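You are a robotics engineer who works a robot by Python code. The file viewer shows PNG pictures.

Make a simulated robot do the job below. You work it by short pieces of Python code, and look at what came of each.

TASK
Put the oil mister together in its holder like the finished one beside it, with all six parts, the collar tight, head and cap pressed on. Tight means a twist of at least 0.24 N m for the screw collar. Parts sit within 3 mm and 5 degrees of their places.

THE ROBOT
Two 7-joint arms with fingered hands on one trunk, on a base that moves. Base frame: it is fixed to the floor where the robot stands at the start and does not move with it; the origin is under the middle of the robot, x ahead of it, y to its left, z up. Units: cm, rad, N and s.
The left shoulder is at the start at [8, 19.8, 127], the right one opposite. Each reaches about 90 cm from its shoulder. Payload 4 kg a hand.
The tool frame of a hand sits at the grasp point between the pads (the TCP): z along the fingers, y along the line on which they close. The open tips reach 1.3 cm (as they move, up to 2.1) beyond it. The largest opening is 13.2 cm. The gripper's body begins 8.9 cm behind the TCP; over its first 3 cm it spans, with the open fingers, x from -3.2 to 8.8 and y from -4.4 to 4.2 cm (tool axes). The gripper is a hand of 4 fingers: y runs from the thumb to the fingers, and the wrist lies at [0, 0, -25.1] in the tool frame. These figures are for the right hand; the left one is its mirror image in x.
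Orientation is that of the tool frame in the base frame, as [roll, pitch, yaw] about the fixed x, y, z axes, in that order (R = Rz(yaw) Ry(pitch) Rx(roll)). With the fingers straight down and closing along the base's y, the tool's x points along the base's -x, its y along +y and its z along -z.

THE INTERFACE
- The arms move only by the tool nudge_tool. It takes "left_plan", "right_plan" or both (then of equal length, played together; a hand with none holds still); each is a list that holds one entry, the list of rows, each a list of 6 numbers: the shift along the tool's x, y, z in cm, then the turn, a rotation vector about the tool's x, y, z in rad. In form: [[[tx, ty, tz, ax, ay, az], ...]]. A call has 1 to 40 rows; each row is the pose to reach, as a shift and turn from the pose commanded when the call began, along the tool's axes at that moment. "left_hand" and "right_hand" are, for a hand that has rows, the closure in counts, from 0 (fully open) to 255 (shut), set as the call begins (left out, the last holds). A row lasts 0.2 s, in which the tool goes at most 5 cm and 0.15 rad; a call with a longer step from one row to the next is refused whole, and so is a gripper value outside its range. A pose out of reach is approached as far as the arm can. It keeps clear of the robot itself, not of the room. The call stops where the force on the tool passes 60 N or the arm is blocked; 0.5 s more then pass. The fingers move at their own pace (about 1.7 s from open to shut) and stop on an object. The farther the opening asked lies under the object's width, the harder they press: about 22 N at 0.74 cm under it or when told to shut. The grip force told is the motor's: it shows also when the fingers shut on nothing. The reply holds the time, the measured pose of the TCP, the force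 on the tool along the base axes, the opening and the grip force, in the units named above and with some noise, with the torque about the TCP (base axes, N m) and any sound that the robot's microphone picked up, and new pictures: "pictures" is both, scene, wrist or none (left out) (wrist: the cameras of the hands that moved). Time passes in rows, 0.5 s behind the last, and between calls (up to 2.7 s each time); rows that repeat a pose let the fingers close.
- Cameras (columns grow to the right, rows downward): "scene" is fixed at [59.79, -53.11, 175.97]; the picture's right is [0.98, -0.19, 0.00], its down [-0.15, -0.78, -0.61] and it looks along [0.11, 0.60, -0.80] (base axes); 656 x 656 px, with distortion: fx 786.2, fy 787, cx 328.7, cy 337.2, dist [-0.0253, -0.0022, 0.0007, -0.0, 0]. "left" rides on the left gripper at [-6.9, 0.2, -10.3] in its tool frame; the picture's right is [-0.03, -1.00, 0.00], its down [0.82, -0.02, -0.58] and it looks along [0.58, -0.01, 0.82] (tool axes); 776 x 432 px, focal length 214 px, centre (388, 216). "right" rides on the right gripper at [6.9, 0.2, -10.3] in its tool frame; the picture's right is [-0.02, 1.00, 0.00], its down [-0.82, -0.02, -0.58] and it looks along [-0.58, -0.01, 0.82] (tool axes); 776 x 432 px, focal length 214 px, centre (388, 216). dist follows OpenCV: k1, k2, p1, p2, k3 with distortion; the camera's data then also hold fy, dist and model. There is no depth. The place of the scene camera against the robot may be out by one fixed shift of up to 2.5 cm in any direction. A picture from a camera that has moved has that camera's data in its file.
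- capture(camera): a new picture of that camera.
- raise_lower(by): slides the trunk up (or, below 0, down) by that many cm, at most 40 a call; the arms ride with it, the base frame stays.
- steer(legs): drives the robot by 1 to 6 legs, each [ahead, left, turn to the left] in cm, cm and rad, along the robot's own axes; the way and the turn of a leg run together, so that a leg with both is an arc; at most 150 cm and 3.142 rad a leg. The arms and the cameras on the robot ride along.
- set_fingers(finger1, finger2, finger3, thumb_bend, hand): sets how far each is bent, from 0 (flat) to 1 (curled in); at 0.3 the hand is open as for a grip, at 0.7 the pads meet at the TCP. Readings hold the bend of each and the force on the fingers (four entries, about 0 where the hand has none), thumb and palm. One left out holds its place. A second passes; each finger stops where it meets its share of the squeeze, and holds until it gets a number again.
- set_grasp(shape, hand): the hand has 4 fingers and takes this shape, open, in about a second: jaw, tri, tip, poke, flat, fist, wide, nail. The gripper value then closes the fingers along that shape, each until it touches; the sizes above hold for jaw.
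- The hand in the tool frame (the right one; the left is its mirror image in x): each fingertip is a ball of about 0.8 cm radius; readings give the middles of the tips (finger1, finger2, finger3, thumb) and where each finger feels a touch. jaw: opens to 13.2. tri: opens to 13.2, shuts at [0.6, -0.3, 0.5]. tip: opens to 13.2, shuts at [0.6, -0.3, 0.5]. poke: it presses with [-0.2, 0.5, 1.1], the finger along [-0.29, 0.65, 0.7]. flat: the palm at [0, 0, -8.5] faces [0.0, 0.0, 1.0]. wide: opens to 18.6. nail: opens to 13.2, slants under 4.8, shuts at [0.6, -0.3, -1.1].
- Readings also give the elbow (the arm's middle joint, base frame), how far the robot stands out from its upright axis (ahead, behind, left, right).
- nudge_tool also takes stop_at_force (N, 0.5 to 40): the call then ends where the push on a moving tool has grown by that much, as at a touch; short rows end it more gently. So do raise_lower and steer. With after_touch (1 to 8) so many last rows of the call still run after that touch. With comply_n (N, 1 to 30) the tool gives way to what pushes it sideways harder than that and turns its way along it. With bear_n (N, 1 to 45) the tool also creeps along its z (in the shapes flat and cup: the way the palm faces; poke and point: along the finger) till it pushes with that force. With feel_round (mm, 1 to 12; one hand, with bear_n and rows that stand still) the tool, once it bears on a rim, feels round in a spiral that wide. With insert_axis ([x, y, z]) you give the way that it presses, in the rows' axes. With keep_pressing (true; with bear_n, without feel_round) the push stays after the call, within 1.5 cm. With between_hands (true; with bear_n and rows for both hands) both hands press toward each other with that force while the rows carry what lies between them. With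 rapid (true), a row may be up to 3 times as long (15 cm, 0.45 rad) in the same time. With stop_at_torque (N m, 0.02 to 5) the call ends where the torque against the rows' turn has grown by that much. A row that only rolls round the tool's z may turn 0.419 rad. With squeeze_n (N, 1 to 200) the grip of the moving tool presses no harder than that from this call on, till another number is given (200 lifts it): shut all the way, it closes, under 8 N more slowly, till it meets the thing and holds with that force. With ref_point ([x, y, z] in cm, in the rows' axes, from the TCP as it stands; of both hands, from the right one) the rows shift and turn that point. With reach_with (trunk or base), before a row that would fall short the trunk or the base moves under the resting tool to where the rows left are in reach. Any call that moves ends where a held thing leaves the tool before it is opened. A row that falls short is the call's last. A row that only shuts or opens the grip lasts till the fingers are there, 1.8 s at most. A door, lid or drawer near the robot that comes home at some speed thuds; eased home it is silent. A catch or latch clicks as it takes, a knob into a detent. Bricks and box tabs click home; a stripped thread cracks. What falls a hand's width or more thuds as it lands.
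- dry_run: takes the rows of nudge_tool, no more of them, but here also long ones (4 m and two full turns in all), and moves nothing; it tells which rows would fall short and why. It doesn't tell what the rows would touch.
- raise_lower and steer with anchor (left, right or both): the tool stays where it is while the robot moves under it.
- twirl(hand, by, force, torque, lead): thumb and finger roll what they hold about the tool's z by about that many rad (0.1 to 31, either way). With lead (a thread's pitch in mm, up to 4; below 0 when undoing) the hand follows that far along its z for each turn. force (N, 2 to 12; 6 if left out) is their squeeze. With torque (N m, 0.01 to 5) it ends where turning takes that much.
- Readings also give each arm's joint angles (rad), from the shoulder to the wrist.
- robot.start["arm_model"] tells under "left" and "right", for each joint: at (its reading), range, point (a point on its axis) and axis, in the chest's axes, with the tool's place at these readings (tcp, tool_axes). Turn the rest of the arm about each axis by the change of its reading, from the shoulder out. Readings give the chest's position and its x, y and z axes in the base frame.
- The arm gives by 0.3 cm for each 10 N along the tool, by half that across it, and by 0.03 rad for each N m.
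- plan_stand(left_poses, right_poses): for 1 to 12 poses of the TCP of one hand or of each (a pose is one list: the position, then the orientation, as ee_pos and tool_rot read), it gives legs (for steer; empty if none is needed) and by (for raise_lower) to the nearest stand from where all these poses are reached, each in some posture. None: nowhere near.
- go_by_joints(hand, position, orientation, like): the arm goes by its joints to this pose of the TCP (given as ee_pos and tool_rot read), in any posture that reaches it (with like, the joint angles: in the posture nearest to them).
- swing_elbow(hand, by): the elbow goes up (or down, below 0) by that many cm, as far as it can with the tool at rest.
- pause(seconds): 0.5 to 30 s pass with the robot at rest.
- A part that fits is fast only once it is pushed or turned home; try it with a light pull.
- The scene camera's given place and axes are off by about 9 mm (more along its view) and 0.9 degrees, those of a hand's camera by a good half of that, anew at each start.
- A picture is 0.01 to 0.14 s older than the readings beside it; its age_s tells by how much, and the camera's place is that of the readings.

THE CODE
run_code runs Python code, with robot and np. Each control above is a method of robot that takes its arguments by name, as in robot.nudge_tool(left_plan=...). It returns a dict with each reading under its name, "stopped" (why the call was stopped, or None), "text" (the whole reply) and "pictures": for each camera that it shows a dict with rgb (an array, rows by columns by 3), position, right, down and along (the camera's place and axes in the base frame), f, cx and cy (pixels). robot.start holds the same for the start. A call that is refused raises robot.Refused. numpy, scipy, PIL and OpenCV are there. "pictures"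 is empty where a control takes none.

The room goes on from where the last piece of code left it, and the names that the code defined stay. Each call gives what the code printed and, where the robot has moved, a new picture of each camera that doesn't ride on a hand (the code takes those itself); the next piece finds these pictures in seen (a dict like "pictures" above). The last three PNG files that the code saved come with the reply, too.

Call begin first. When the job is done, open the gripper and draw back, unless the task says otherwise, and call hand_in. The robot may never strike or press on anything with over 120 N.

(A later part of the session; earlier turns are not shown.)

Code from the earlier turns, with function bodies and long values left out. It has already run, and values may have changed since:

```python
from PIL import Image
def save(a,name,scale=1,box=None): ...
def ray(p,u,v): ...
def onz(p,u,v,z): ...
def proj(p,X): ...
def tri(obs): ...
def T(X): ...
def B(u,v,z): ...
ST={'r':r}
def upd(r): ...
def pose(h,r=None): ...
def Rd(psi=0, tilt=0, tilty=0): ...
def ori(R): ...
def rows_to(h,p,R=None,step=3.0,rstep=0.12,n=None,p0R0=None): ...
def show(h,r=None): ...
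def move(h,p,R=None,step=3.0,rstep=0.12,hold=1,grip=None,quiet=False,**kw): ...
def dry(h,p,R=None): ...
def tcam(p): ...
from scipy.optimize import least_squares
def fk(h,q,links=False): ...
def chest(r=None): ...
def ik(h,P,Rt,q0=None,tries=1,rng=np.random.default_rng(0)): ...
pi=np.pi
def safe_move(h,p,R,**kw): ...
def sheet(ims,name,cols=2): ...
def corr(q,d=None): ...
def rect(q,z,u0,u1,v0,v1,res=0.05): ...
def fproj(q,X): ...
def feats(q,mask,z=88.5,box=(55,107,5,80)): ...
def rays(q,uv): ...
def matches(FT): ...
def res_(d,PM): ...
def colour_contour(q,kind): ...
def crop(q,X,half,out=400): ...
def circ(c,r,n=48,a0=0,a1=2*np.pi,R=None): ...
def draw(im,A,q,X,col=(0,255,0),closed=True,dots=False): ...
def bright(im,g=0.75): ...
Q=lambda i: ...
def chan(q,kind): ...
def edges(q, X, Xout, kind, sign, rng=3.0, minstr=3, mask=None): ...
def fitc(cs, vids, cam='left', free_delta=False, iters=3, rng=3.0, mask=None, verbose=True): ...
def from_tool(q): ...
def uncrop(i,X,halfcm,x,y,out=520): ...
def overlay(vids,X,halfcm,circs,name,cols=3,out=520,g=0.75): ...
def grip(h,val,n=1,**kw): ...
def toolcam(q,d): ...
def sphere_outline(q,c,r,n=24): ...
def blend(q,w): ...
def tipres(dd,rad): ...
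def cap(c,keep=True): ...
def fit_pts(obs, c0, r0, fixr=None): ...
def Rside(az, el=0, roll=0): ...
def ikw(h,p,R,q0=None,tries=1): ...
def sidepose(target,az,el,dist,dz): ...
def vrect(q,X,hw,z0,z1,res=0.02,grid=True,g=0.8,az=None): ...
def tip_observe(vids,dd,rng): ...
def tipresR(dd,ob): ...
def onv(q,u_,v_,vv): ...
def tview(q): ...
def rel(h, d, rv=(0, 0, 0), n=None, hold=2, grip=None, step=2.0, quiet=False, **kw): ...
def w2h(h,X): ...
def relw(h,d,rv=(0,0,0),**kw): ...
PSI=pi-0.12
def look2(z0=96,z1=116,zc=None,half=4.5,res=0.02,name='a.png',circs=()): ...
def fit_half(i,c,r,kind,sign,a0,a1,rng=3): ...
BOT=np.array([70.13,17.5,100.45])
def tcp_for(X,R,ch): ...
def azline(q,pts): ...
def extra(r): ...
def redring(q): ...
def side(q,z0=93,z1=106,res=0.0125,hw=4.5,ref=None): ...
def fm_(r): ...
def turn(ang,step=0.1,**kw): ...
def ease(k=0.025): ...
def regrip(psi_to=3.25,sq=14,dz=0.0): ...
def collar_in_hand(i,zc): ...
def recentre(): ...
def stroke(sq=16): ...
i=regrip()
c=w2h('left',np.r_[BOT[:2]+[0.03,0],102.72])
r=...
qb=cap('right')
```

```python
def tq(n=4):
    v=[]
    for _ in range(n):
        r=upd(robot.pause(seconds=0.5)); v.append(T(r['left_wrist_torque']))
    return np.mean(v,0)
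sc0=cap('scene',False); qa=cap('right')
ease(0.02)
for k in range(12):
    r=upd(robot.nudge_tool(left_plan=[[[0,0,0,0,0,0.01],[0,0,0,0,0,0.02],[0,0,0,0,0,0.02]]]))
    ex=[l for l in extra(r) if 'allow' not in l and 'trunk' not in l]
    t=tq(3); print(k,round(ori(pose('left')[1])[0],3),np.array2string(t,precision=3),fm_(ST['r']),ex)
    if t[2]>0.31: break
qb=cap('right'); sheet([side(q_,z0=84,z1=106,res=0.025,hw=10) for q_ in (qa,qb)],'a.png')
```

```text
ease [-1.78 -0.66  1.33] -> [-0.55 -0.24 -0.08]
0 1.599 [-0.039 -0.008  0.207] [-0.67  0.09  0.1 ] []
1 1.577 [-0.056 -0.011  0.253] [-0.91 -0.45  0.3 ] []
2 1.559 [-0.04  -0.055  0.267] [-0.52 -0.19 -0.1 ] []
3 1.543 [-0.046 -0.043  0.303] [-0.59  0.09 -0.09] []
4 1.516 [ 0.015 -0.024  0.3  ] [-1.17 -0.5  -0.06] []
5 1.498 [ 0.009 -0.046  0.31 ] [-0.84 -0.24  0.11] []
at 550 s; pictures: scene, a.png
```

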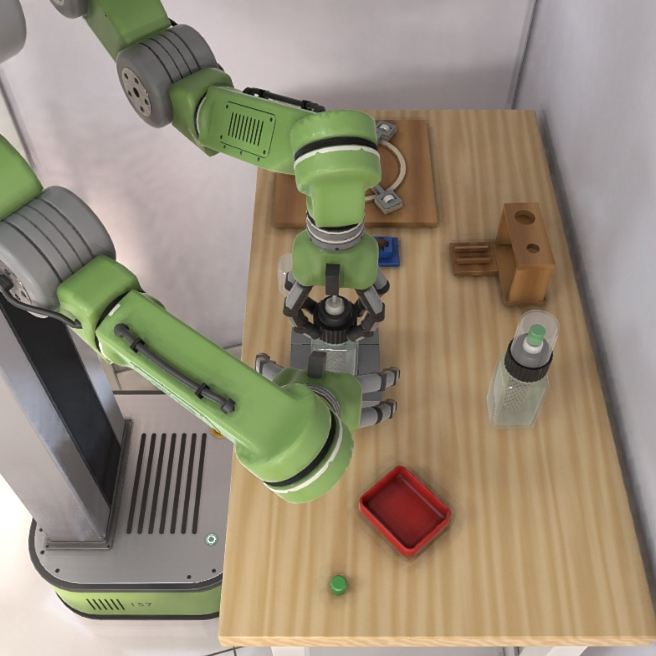

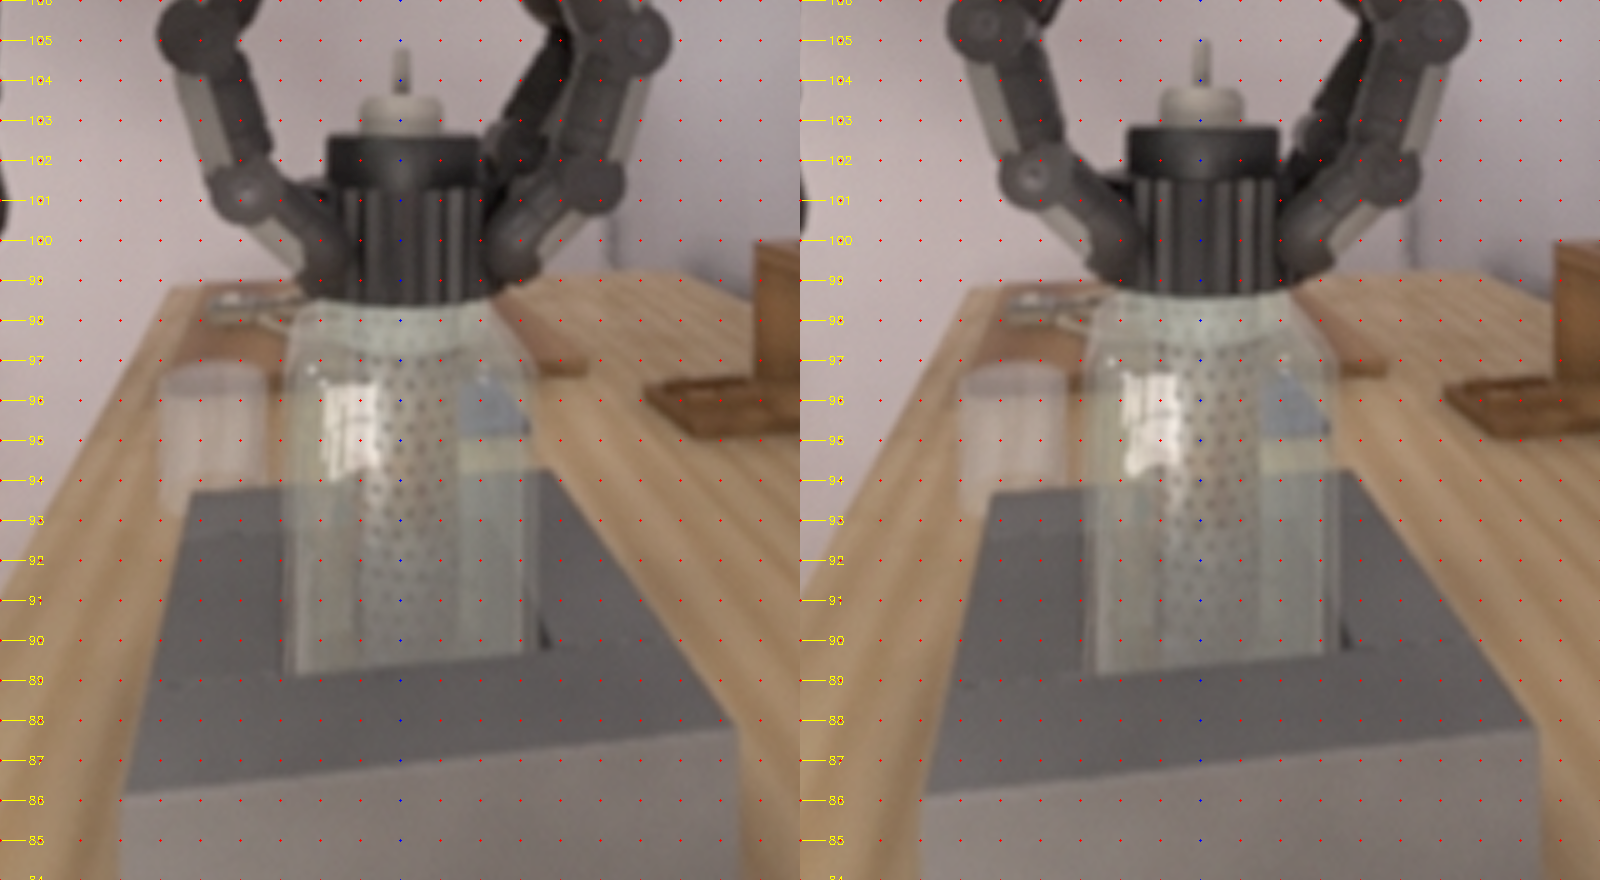

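```python
qa=cap('left')
r=relw('left',[0,0,-0.3],step=0.06,hold=3,stop_at_force=5); print(fm_(r)); print(np.array2string(tq(3),precision=3))
for k in range(8):
    r=upd(robot.nudge_tool(left_plan=[[[0,0,0,0,0,0.01],[0,0,0,0,0,0.02],[0,0,0,0,0,0.02]]]))
    ex=[l for l in extra(r) if 'allow' not in l and 'trunk' not in l]
    t=tq(4); print(k,round(ori(pose('left')[1])[0],3),np.array2string(t,precision=3),fm_(ST['r']),ex)
    if t[2]>0.355 or ex: break
qb=cap('left'); ia,ib=tview(qa),tview(qb)
overlay([ia,ib],[0,0,0.5],4.5,[],'b.png',out=800,g=0.55)
```

```text
left p [ 69.97  17.33 100.7 ] ori [ 1.497 -0.004 -0.001] F [-0.74  0.16  1.3 ] Tq [-0.   -0.03  0.3 ] w 3.74 g 22.0 ff [22.6, 22.2, 20.8, 0.1, 27.3, 0.1] stop None {}
[-1.06 -0.12  1.39]
[ 0.027 -0.032  0.307]
0 1.481 [-0.004 -0.019  0.34 ] [-0.57  0.09  1.42] []
1 1.458 [-0.009 -0.047  0.392] [-0.61 -0.2   1.89] []
at 561 s; pictures: scene, b.png
```

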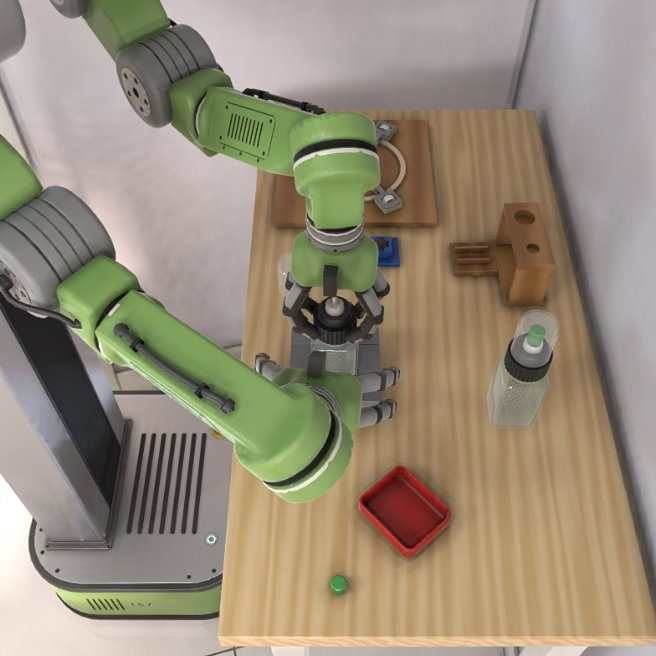

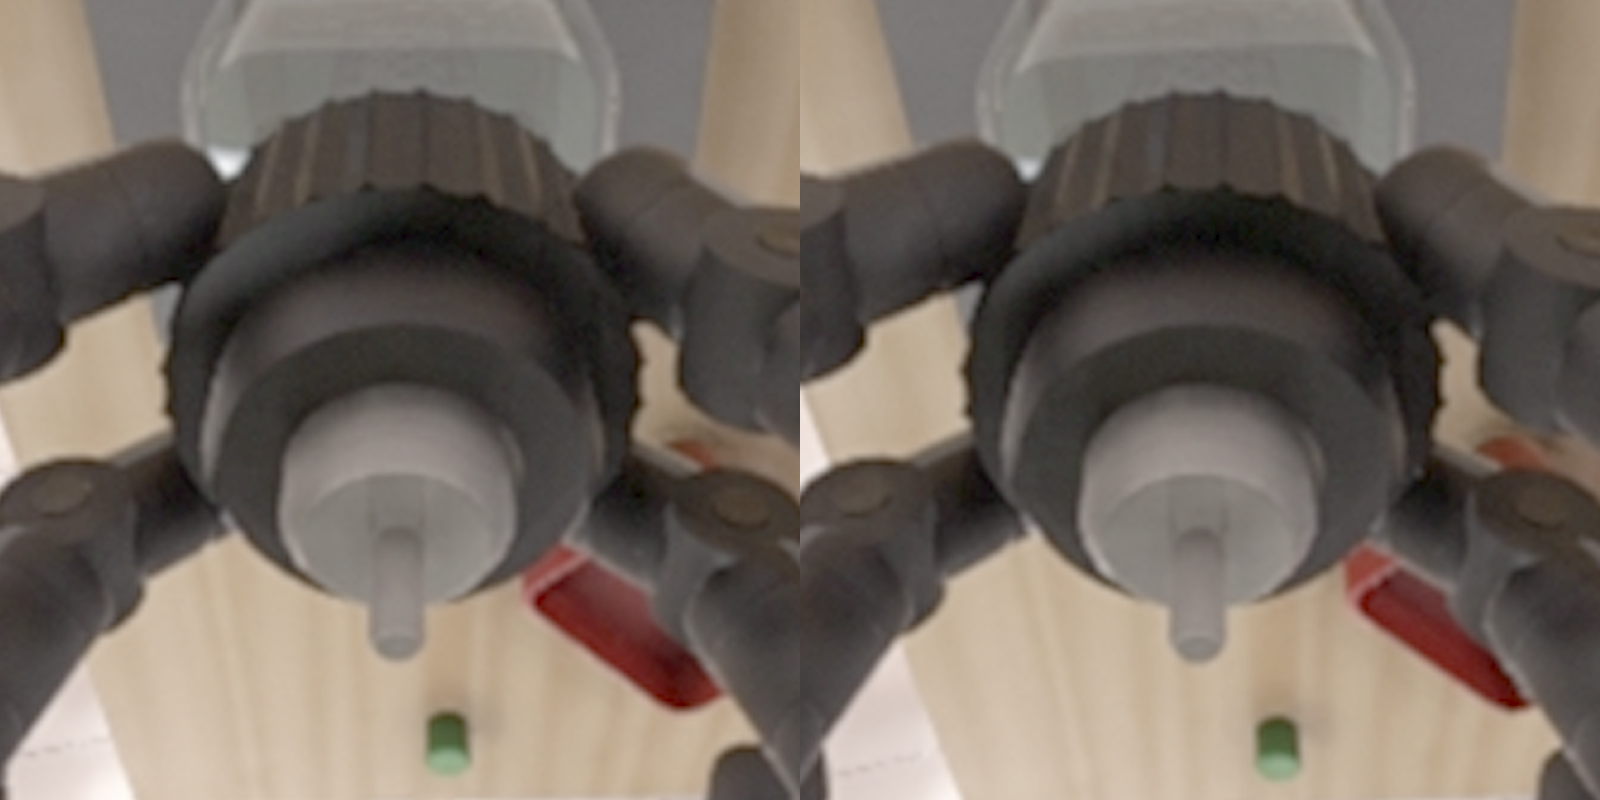

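```python
r=grip('left',140,4); show('left'); print(extra(r))
relw('left',[0,0,8],step=1.5)
safe_move('left',[70.15,17.5,109],Rd(PSI),hold=3,rstep=0.14); upd(robot.pause(seconds=0.5))
ql,qr=look2(z0=88,z1=108,res=0.02,half=5,zc=102)
print(dry('left',[70.5,-8,90],Rd(pi/2)).split('\n')[0])
```

```text
left p [ 70.18  17.32 100.65] ori [ 1.445 -0.003  0.003] F [ 1.26 -1.29  0.2 ] Tq [-0.02 -0.   -0.01] w 5.9 g 0.1 ff [0.0, 0.1, 0.1, 0.0, 0.1, 0.1] stop None {}
["left joints allow a turn about the tool's z of: [2.967, -3.491]", 'trunk travel left (down, up): [-84.2, -0.2]']
left p [ 70.19  17.31 108.57] ori [ 1.445 -0.003  0.003] F [ 1.39 -0.35 -0.2 ] Tq [-0.01 -0.02  0.03] w 5.9 g 0.0 ff [0.0, 0.0, 0.0, 0.0, 0.1, 0.0] stop None {}
left p [ 70.11  17.49 109.  ] ori [ 3.024 -0.002 -0.   ] F [ 0.12 -0.08 -0.3 ] Tq [-0.02 -0.    0.  ] w 5.9 g 0.0 ff [0.1, 0.0, 0.0, 0.0, 0.0, 0.0] stop None {}
left hand would fall short: row 4, 5, 6 (row 4: the arm would meet the other arm; short by 0.5 cm and 0.017 rad; no clear posture reaches the last pose from here; it does with the base 0.0 cm ahead and -10.0 to the left and the trunk moved by -30.0; with reach_with the robot looks for a place from which the rows are in reach)
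at 568 s; pictures: scene, a.png
```

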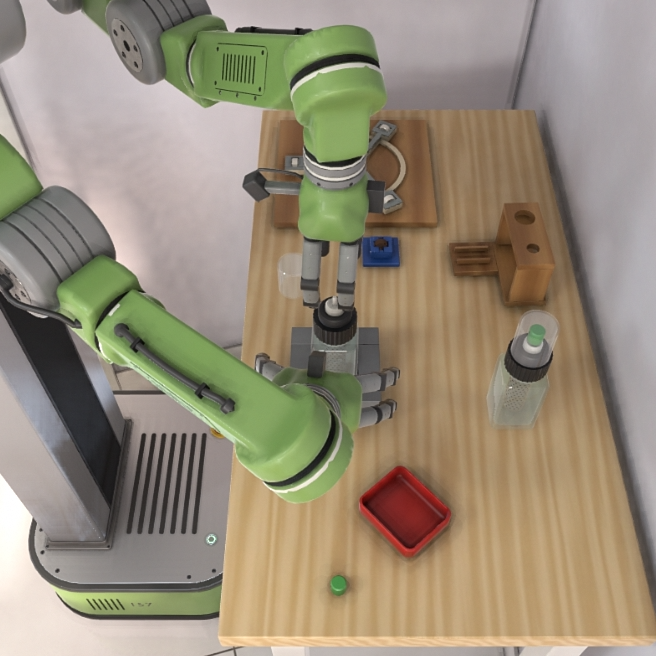

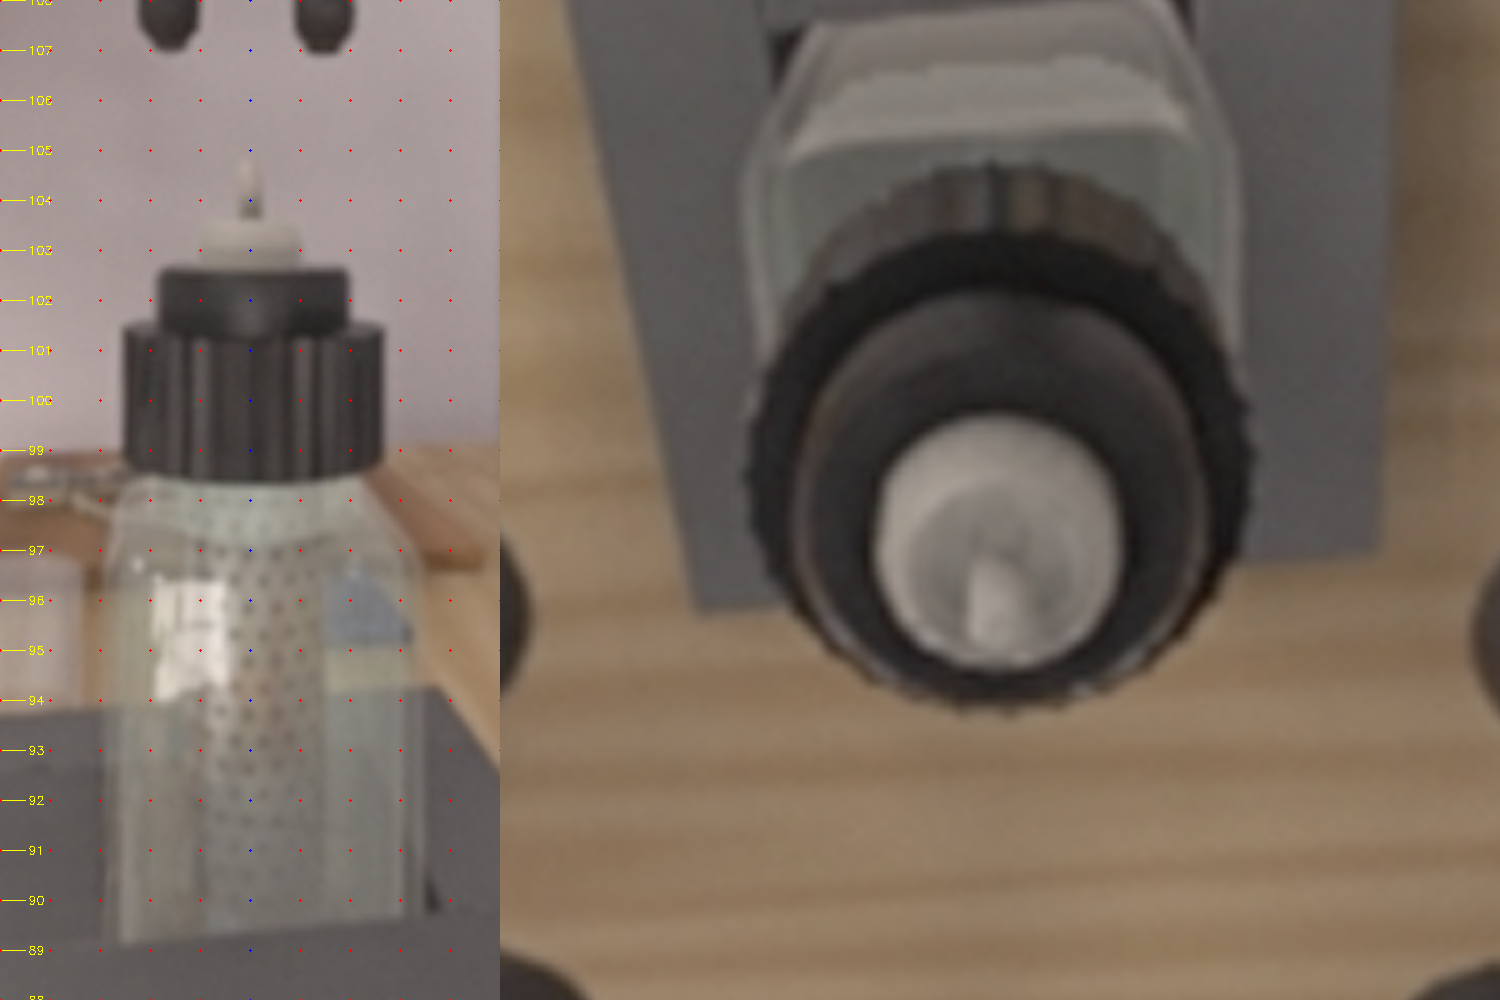

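```python
safe_move('left',[78,40,111],Rd(pi/2+0.3),quiet=True,rstep=0.14,grip=0)
safe_move('right',[72,-2,104],Rside(1.3,-0.9),quiet=True)
HEAD=np.array([70.5,-9.85,87.66])
hid=[]
for p,R in [([70,-9.5,96],Rd(1.5)),([66.5,-9.85,90.5],Rd(0)),([70.5,-14,90.5],Rd(pi/2))]:
    if safe_move('right',p,R,rstep=0.14,hold=3,step=2,stop_at_force=6) is not None:
        upd(robot.pause(seconds=0.5)); q=cap('right'); hid.append(q['id'])
overlay(hid,HEAD-[0,0,0.8],2.2,[(HEAD,0.83),(HEAD-[0,0,1.75],0.83)],'a.png',g=0.8)
for psi in (0,1.0,pi/2):
    for z in (109,105):
        print(psi,z,sorted(ikw('right',[68.5,17.5,z],Rd(psi),ST['r']['right_joint angles'],2),key=lambda t:t[0])[0])
```

```text
right p [69.97 -9.19 96.11] ori [ 1.499  0.001 -0.003] F [ 0.86 -0.75  0.1 ] Tq [ 0.   -0.01 -0.01] w 13.13 g 0.0 ff [0.1, 0.0, 0.1, 0.0, 0.0, 0.0] stop None {}
right p [ 66.47 -10.14  90.4 ] ori [-0.004 -0.007 -0.003] F [ 0.35 -0.24 -0.6 ] Tq [ 0.04  0.03 -0.01] w 13.13 g 0.1 ff [0.1, 0.1, 0.0, 0.1, 0.0, 0.0] stop None {}
right p [ 70.38 -13.96  90.43] ori [ 1.567 -0.003  0.004] F [-0.44  0.73 -0.1 ] Tq [-0.04  0.03  0.03] w 13.13 g 0.2 ff [0.0, 0.1, 0.0, 0.1, 0.1, 0.0] stop None {}
0 109 (np.float64(1.0), array([-0.14, -0.91,  1.66,  1.33,  1.3 , -2.86, -0.13]))
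0 105 (np.float64(0.0), array([-0.14, -0.85,  1.53,  1.35,  1.19, -2.75, -0.23]))
1.0 109 (np.float64(1.0), array([-0.14, -0.91,  1.66,  1.33,  1.3 , -2.86, -1.13]))
1.0 105 (np.float64(0.0), array([-0.14, -0.82,  1.49,  1.38,  1.25, -2.81, -1.18]))
1.5707963267948966 109 (np.float64(1.0), array([-0.14, -0.91,  1.66,  1.33,  1.3 , -2.86, -1.7 ]))
1.5707963267948966 105 (np.float64(0.0), array([-0.14, -0.8 ,  1.46,  1.4 ,  1.29, -2.86, -1.7 ]))
at 586 s; pictures: scene, a.png
```

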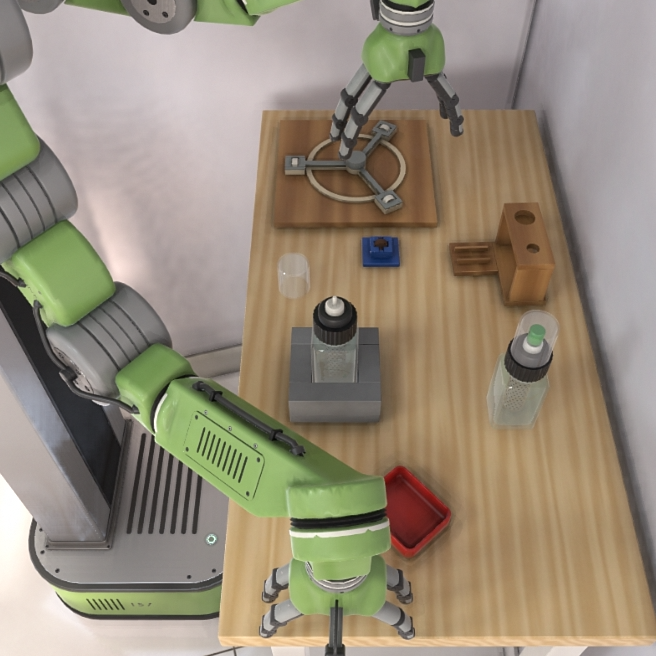

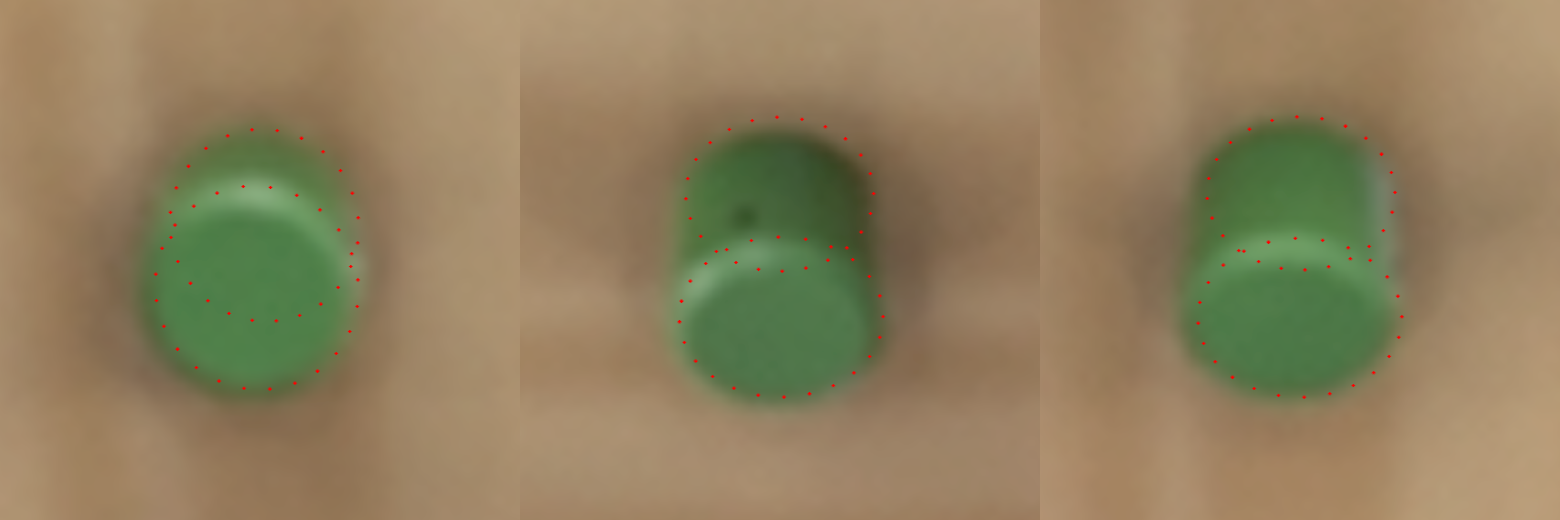

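```python
safe_move('right',[72,-12,98],Rd(0.3),quiet=True,rstep=0.14)
safe_move('left',[84,44,111],Rd(pi/2+0.3),quiet=True)
r=upd(robot.steer(legs=[[-8,0,0]])); upd(robot.pause(seconds=1.5)); show('left'); show('right'); print(chest()[0],r['stopped'])
def sideposeL(target,az,el,dist,dz):
    R=Rside(az,el,pi); campos=np.array(target)+np.array([-np.cos(az),-np.sin(az),0])*dist+[0,0,dz]
    return campos-R@np.array([-6.94,0.18,-10.42]),R
for az in (-1.57,-1.8,-2.0):
  for el in (-0.8,-0.95):
    p,R=sideposeL([70.15,17.5,105],az,el,19,0.8)
    print(az,el,p,sorted(ikw('left',p,R,ST['r']['left_joint angles'],2),key=lambda t:t[0])[0],dry('left',p,R).split('\n')[0][:160])
for z in (109,105): print(z,sorted(ikw('right',[68.5,17.5,z],Rd(0),ST['r']['right_joint angles'],2),key=lambda t:t[0])[0])
```

```text
left p [ 75.94  43.96 111.16] ori [1.873 0.002 0.005] F [ 0.69  0.64 -0.1 ] Tq [-0.01 -0.01 -0.01] w 13.14 g 0.0 ff [0.0, 0.0, 0.1, 0.1, 0.0, 0.0] stop None {}
right p [ 63.8  -11.95  98.08] ori [0.307 0.002 0.004] F [ 0.84 -0.65  0.3 ] Tq [-0.01  0.01 -0.01] w 13.13 g 0.1 ff [0.1, 0.0, 0.0, 0.0, 0.1, 0.0] stop None {}
[ 23.31  32.82 141.51] None
-1.57 -0.8 [ 70.32  24.26 103.16] (np.float64(4.38), array([-0.32,  0.43, -0.21,  1.95,  2.86,  2.44, -0.33])) left hand would fall short: row 4 (row 4: joint 5 at its end (1 is at the shoulder); short by 4.2 cm and 0.157 rad; another posture of the arm reaches the last 
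-1.57 -0.95 [ 70.32  24.79 101.36] (np.float64(1.04), array([-0.34,  0.41, -0.21,  1.9 ,  2.86,  2.33, -0.29])) left hand would fall short: row 4 (row 4: joint 5 at its end (1 is at the shoulder); short by 1.0 cm and 0.035 rad; another posture of the arm reaches the last 
-1.8 -0.8 [ 71.86  24.04 103.16] (np.float64(3.35), array([-0.27,  0.56, -0.21,  1.71,  2.86,  2.56, -0.68])) left hand would fall short: row 4 (row 4: joint 5 at its end (1 is at the shoulder); short by 3.3 cm and 0.14 rad; another posture of the arm reaches the last p
-1.8 -0.95 [ 71.98  24.56 101.36] (np.float64(0.42), array([-0.31,  0.54, -0.21,  1.68,  2.86,  2.42, -0.6 ])) left hand would fall short: row 4 (row 4: joint 5 at its end (1 is at the shoulder); short by 0.6 cm and 0.017 rad; another posture of the arm reaches the last 
-2.0 -0.8 [ 73.13  23.57 103.16] (np.float64(1.96), array([-0.27,  0.68, -0.21,  1.46,  2.86,  2.61, -0.93])) left hand would fall short: row 4 (row 4: joint 5 at its end (1 is at the shoulder); short by 2.3 cm and 0.105 rad; another posture of the arm reaches the last 
-2.0 -0.95 [ 73.35  24.06 101.36] (np.float64(0.0), array([-0.31,  0.45,  0.24,  1.2 ,  2.86,  2.43, -0.85])) every row is in reach
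109 (np.float64(0.0), array([-0.11, -0.49,  1.64,  0.9 ,  1.27, -2.83, -0.19]))
105 (np.float64(0.0), array([-0.11, -0.55,  1.65,  0.83,  0.98, -2.5 , -0.47]))
at 593 s; pictures: scene
```

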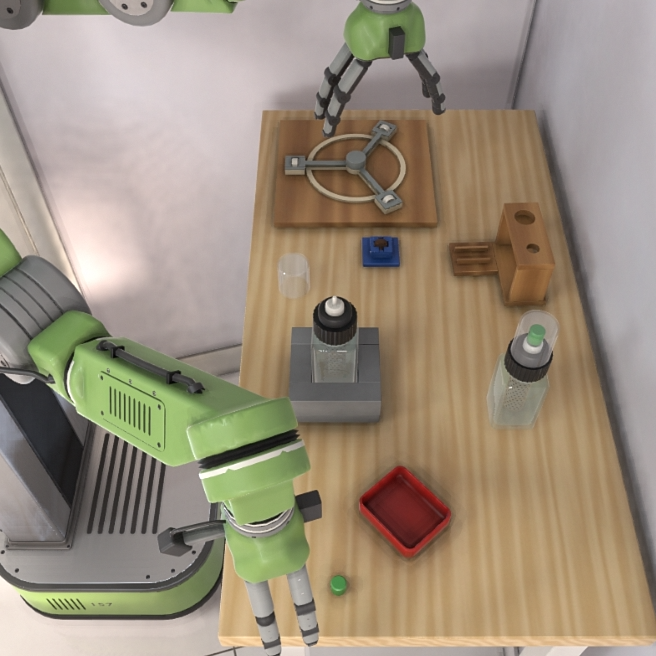

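```python
safe_move('right',[68.7,-9.85,92],Rd(0),grip=190,quiet=True,step=2,rstep=0.1)
safe_move('right',[68.7,-9.85,90.3],Rd(0),hold=3,step=1,stop_at_force=4); upd(robot.pause(seconds=0.5))
def sil_fit(i,c0,r,H,kind='GR',fixz=None,rng=4,cham=0.12):
    # cylinder: far half of the top edge, near half of the bottom edge; right hand: camera side is -x'
    q=Q(i); a=np.arctan2(*(np.array(c0)-q['position'])[[1,0]]); c=np.array(c0,float)
    for it in range(3):
        o1=fit_half(i,c-[0,0,cham],r,kind,-1,a-1.5,a+1.5,rng if it==0 else 2); o2=fit_half(i,c-[0,0,H],r,kind,-1,a+pi-1.3,a+pi+1.3,rng if it==0 else 2)
        def f(x):
            o=[]
            for ob,dz in((o1,cham),(o2,H)):
                P=fproj(q,circ(x[:3]-[0,0,dz],x[3],720))
                for _,u_,v_ in ob:
                    k=np.linalg.norm(P-[u_,v_],axis=1).argmin(); t=P[(k+1)%720]-P[k-1]; o.append((P[k]-[u_,v_])@np.array([t[1],-t[0]])/np.linalg.norm(t))
            return np.r_[o,30*(x[2]-c0[2]) if fixz else 30*(x[3]-r)]
        s=least_squares(f,np.r_[c,r],loss='soft_l1',f_scale=0.4,diff_step=1e-4,x_scale=1.0); c=s.x[:3]
    return s.x,np.median(abs(s.fun))
q=cap('right'); i=tview(q); c=w2h('right',HEAD); print(c)
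x,e=sil_fit(i,c,0.88,1.75,fixz=True); print(x,e)
overlay([i],c-[0,0,0.5],4,[(x[:3]-[0,0,0.12],x[3]),(x[:3]-[0,0,1.75],x[3])],'a.png',out=800)
```

```text
right p [68.64 -9.93 90.35] ori [-0.002  0.001 -0.003] F [ 0.2   0.04 -0.2 ] Tq [ 0.01 -0.04  0.  ] w 3.31 g 0.0 ff [0.0, 0.0, 0.0, 0.1, 0.0, 0.0] stop None {}
[ 1.86  0.09 -2.69]
[ 2.02  0.13 -2.69  0.87] 0.06555261742950495
at 597 s; pictures: scene, a.png
```

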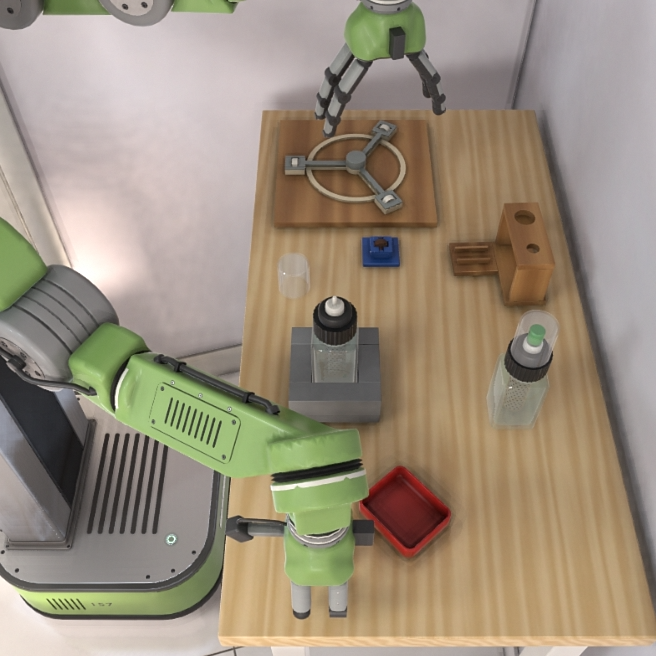

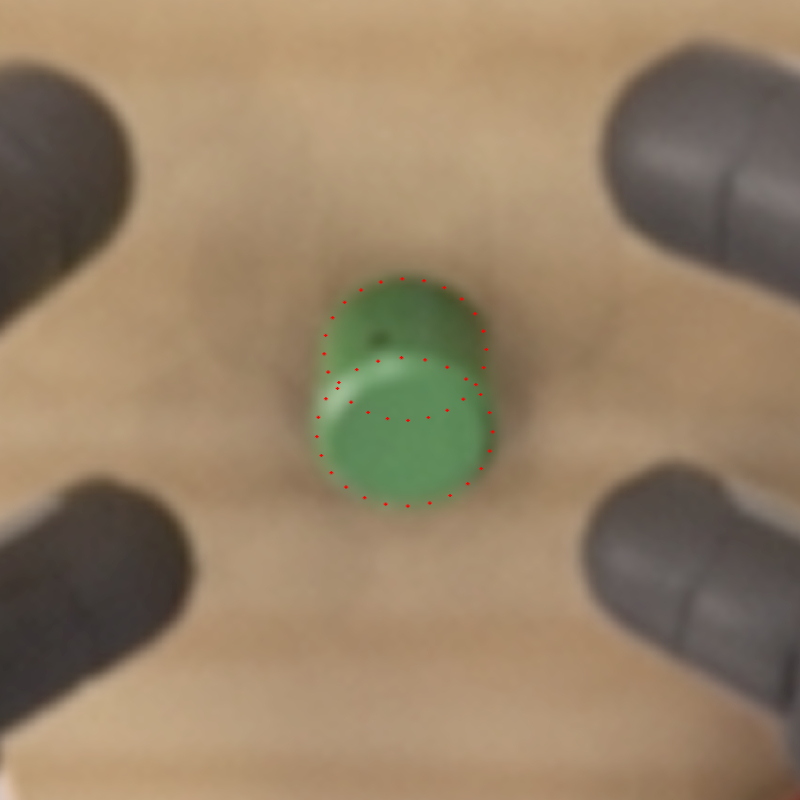

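```python
rel('right',[0.2,0.13,-2.3],step=0.8,stop_at_force=3)
qh1=cap('right'); ih1=tview(qh1)
r=rel('right',[0,0,-1.3],step=0.07,stop_at_force=2); print(r['right_fingertips'],r.get('right_touch'))
qh2=cap('right'); ih2=tview(qh2)
x2,e=sil_fit(ih2,[1.8,0,0.45],0.87,1.75,fixz=True); print(x2,e)
rel('right',[0,0,0.65])
q=cap('right'); i=tview(q); x,e=sil_fit(i,[1.8,0,-0.2],0.87,1.75,fixz=True); print(x,e)
overlay([i],[1.8,0,-0.6],4,[(x[:3]-[0,0,0.12],x[3]),(x[:3]-[0,0,1.75],x[3])],'a.png',out=800)
```

```text
right p [68.9  -9.8  87.99] ori [-0.002  0.001 -0.003] F [ 0.36  0.78 -0.2 ] Tq [ 0.01 -0.05  0.  ] w 3.31 g 0.1 ff [0.0, 0.1, 0.0, 0.1, 0.0, 0.0] stop None {}
right p [68.92 -9.88 87.45] ori [-0.002  0.001 -0.003] F [-0.27  0.87  0.7 ] Tq [-0.02 -0.   -0.02] w 3.32 g 0.0 ff [0.6, 0.0, 0.0, 0.1, 0.1, 0.0] stop stopped in row 13 (right hand): the force on the tool changed by as much as was asked; the commanded pose now lies on the row's line, as far along as the tool got {}
[[1.85, 2.48, 0.57], [-1.77, 2.5, 0.42], [-1.82, -2.49, 0.48], [1.76, -2.45, 0.59]] [[1.77, 2.42, 1.43], None, None, None]
[1.55 0.03 0.45 0.84] 0.08809581181391944
right p [68.88 -9.76 88.08] ori [-0.002  0.001 -0.003] F [-0.   -0.51 -0.4 ] Tq [0.04 0.03 0.01] w 3.32 g 0.0 ff [0.1, 0.1, 0.1, 0.1, 0.0, 0.0] stop None {}
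[ 1.66 -0.03 -0.2   0.85] 0.10622303521309882
at 602 s; pictures: scene, a.png
```

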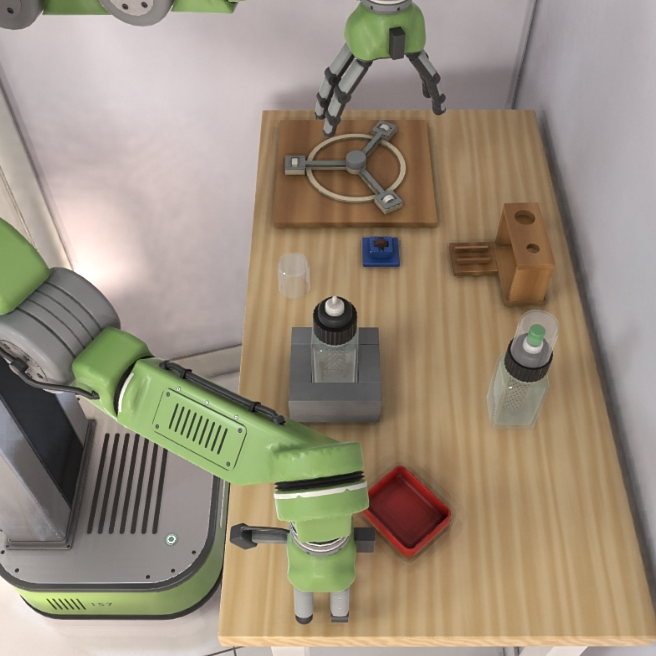

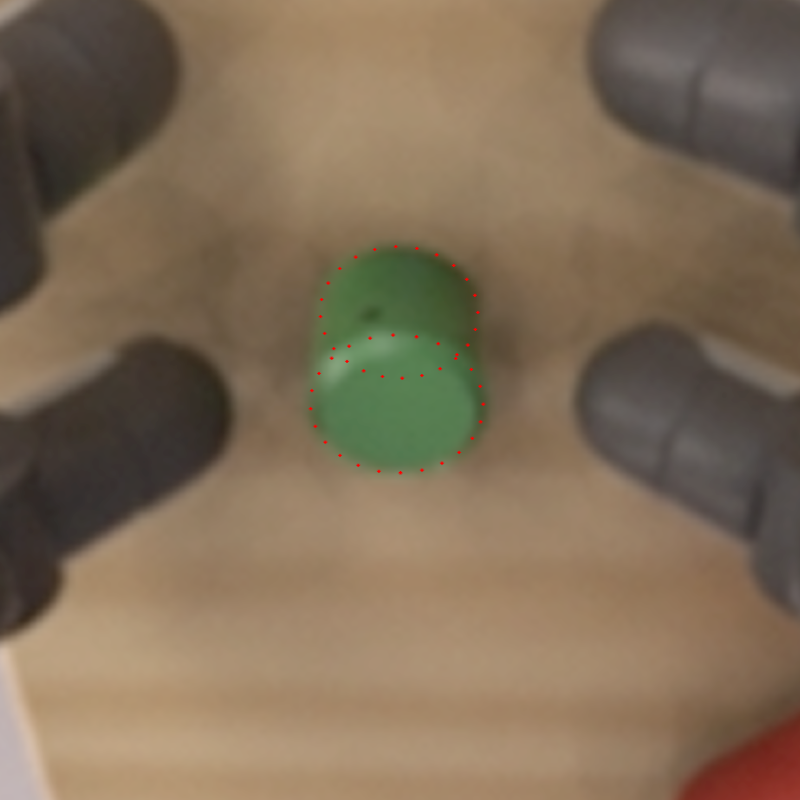

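```python
rel('right',[-0.06,-0.02,-0.2],squeeze_n=16,quiet=True)
r=upd(robot.set_fingers(finger2=0.61,finger3=0.61,hand='right')); show('right'); print(r['right_fingertips'])
r=upd(robot.set_fingers(finger2=0.72,finger3=0.72,hand='right')); r=upd(robot.pause(seconds=2)); show('right'); print(r['right_fingertips'],r.get('right_touch'))
q=cap('right'); i=tview(q)
if min(r['right_finger forces'][1:3])>1.5:
    relw('right',[0,0,3],step=0.6)
q=cap('right'); i2=tview(q)
c=np.array([1.8,0,-0.1])
overlay([i,i2],[1.8,0,-0.6],4,[(c-[0,0,0.12],0.86),(c-[0,0,1.75],0.86)],'a.png',out=800)
```

```text
right p [68.88 -9.86 87.92] ori [-0.002  0.001 -0.003] F [-1.22 -0.03  1.2 ] Tq [-0.01 -0.    0.01] w 3.46 g 0.2 ff [0.0, 0.1, 0.0, 0.1, 0.0, 0.1] stop None {}
[[1.85, 2.48, 0.57], [-1.86, 2.27, 0.5], [-1.88, -2.38, 0.45], [1.76, -2.45, 0.59]]
right p [68.88 -9.86 87.94] ori [-0.002  0.002 -0.003] F [-0.4  -0.59  0.  ] Tq [ 0.03 -0.    0.02] w 3.46 g 4.1 ff [0.0, 4.2, 4.3, 0.0, 0.1, 0.1] stop None {}
[[1.85, 2.48, 0.57], [-1.81, 1.46, 0.59], [-1.82, -1.48, 0.63], [1.76, -2.45, 0.59]] [None, [-1.73, 0.88, 0.59], [-1.8, -0.73, 0.61], None]
right p [68.81 -9.78 90.78] ori [-0.002  0.002 -0.003] F [ 0.23 -0.16 -0.9 ] Tq [ 0.01  0.01 -0.02] w 3.46 g 3.4 ff [0.0, 4.3, 4.1, 0.0, 0.0, 0.0] stop None {}
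at 608 s; pictures: scene, a.png
```

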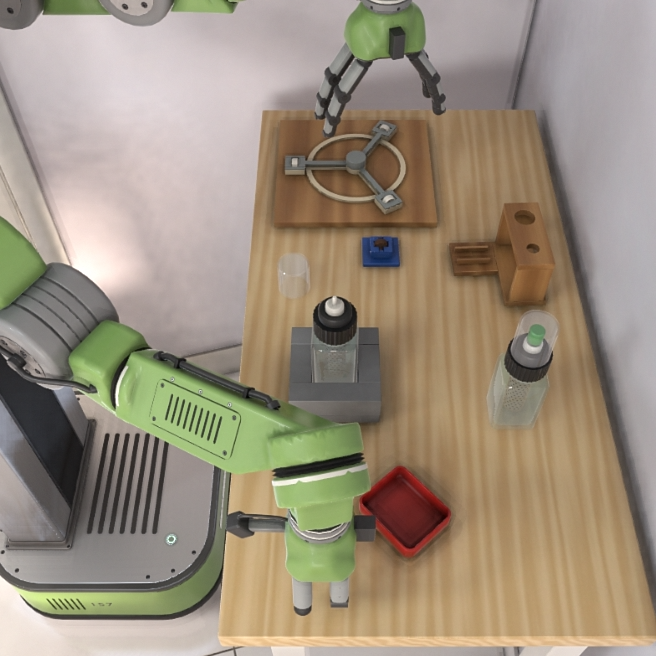

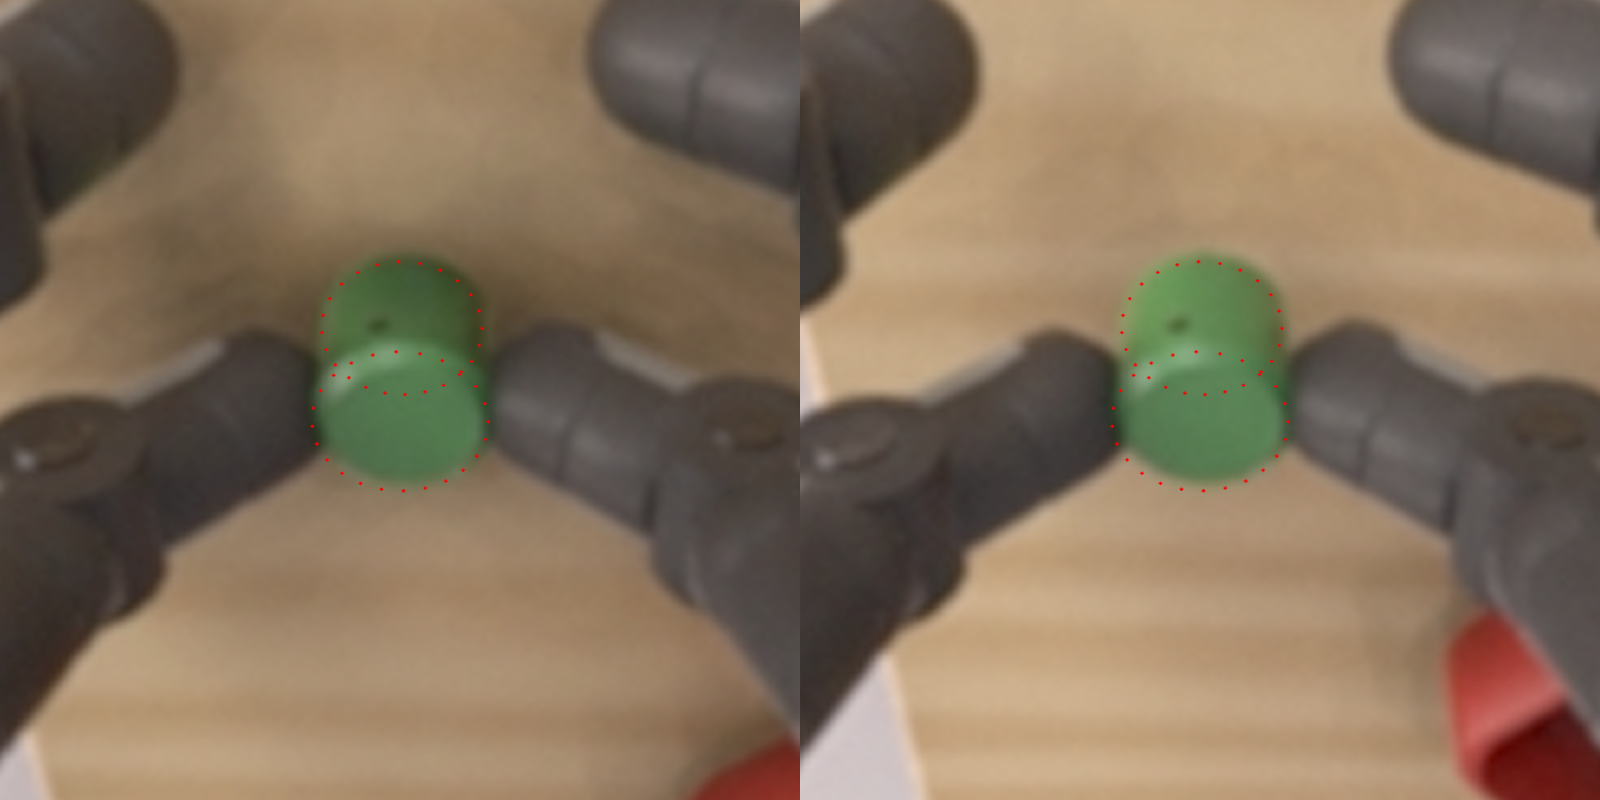

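```python
STEM=np.array([70.15,17.5,104.87])
safe_move('right',[68,-6,109],Rd(-0.2),quiet=True,step=2)
safe_move('left',*sideposeL(STEM,-2.0,-1.1,28,6),quiet=True)
OBSL=sideposeL(STEM,-2.0,-0.97,20,0.6)
safe_move('left',*OBSL,hold=3,stop_at_force=6)
PSR=-0.43; R=Rd(PSR); p=tcp_for(STEM+[0,0,2.0],R,[1.77,0.02,-1.93]); print(p)
safe_move('right',p,R,hold=3,step=1.5,stop_at_force=5); upd(robot.pause(seconds=0.5))
print(ST['r']['right_joint angles'],ST['r']['left_joint angles'],chest()[0])
def look3(z0=100,z1=110,res=0.0111,half=3.5,zc=105.5,hw=4):
    ql=cap('left'); qr=cap('right')
    im,e=vrect(corr(ql),STEM,hw,z0,z1,res)
    H=im.shape[0]; qq=corr(qr); X=np.r_[STEM[:2],zc]
    im2,A=crop(qq,X,half*213/((X-qq['position'])@qq['along']),H); im2=bright(im2)
    Image.fromarray(np.hstack([im,im2])).save('a.png'); return ql,qr,e
ql,qr,eL=look3(); print(eL)
```

```text
left p [ 73.68  24.94 100.58] ori [ 1.138 -0.237 -0.512] F [ 0.47 -0.32  0.3 ] Tq [ 0.04 -0.01  0.01] w 13.14 g 0.1 ff [0.1, 0.0, 0.0, 0.0, 0.0, 0.0] stop None {}
[ 68.53  18.22 108.8 ]
NOT OK [ 68.53  18.22 108.8 ] right hand would fall short: row 2, 3, 4, 5 (row 2: joint 3, 6 at its end (1 is at the shoulder); short by 2.5 cm and 0.017 rad; no clear posture reaches the last pose from here; it does with the base -7.1 cm ahead and 7.1 to the left; it does with the tool turned by [0.209, -0.157, 0.0] rad about the base axes; with reach_with the robot looks for a place from which the rows are in reach)
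[0.489, -0.284, 1.637, 0.677, 1.189, -2.749, -0.665] [-0.302, 0.281, 0.644, 0.911, 2.878, 2.37, -0.848] [ 23.46  32.81 140.34]
[-0.91  0.42  0.  ]
at 618 s; pictures: scene, a.png
```

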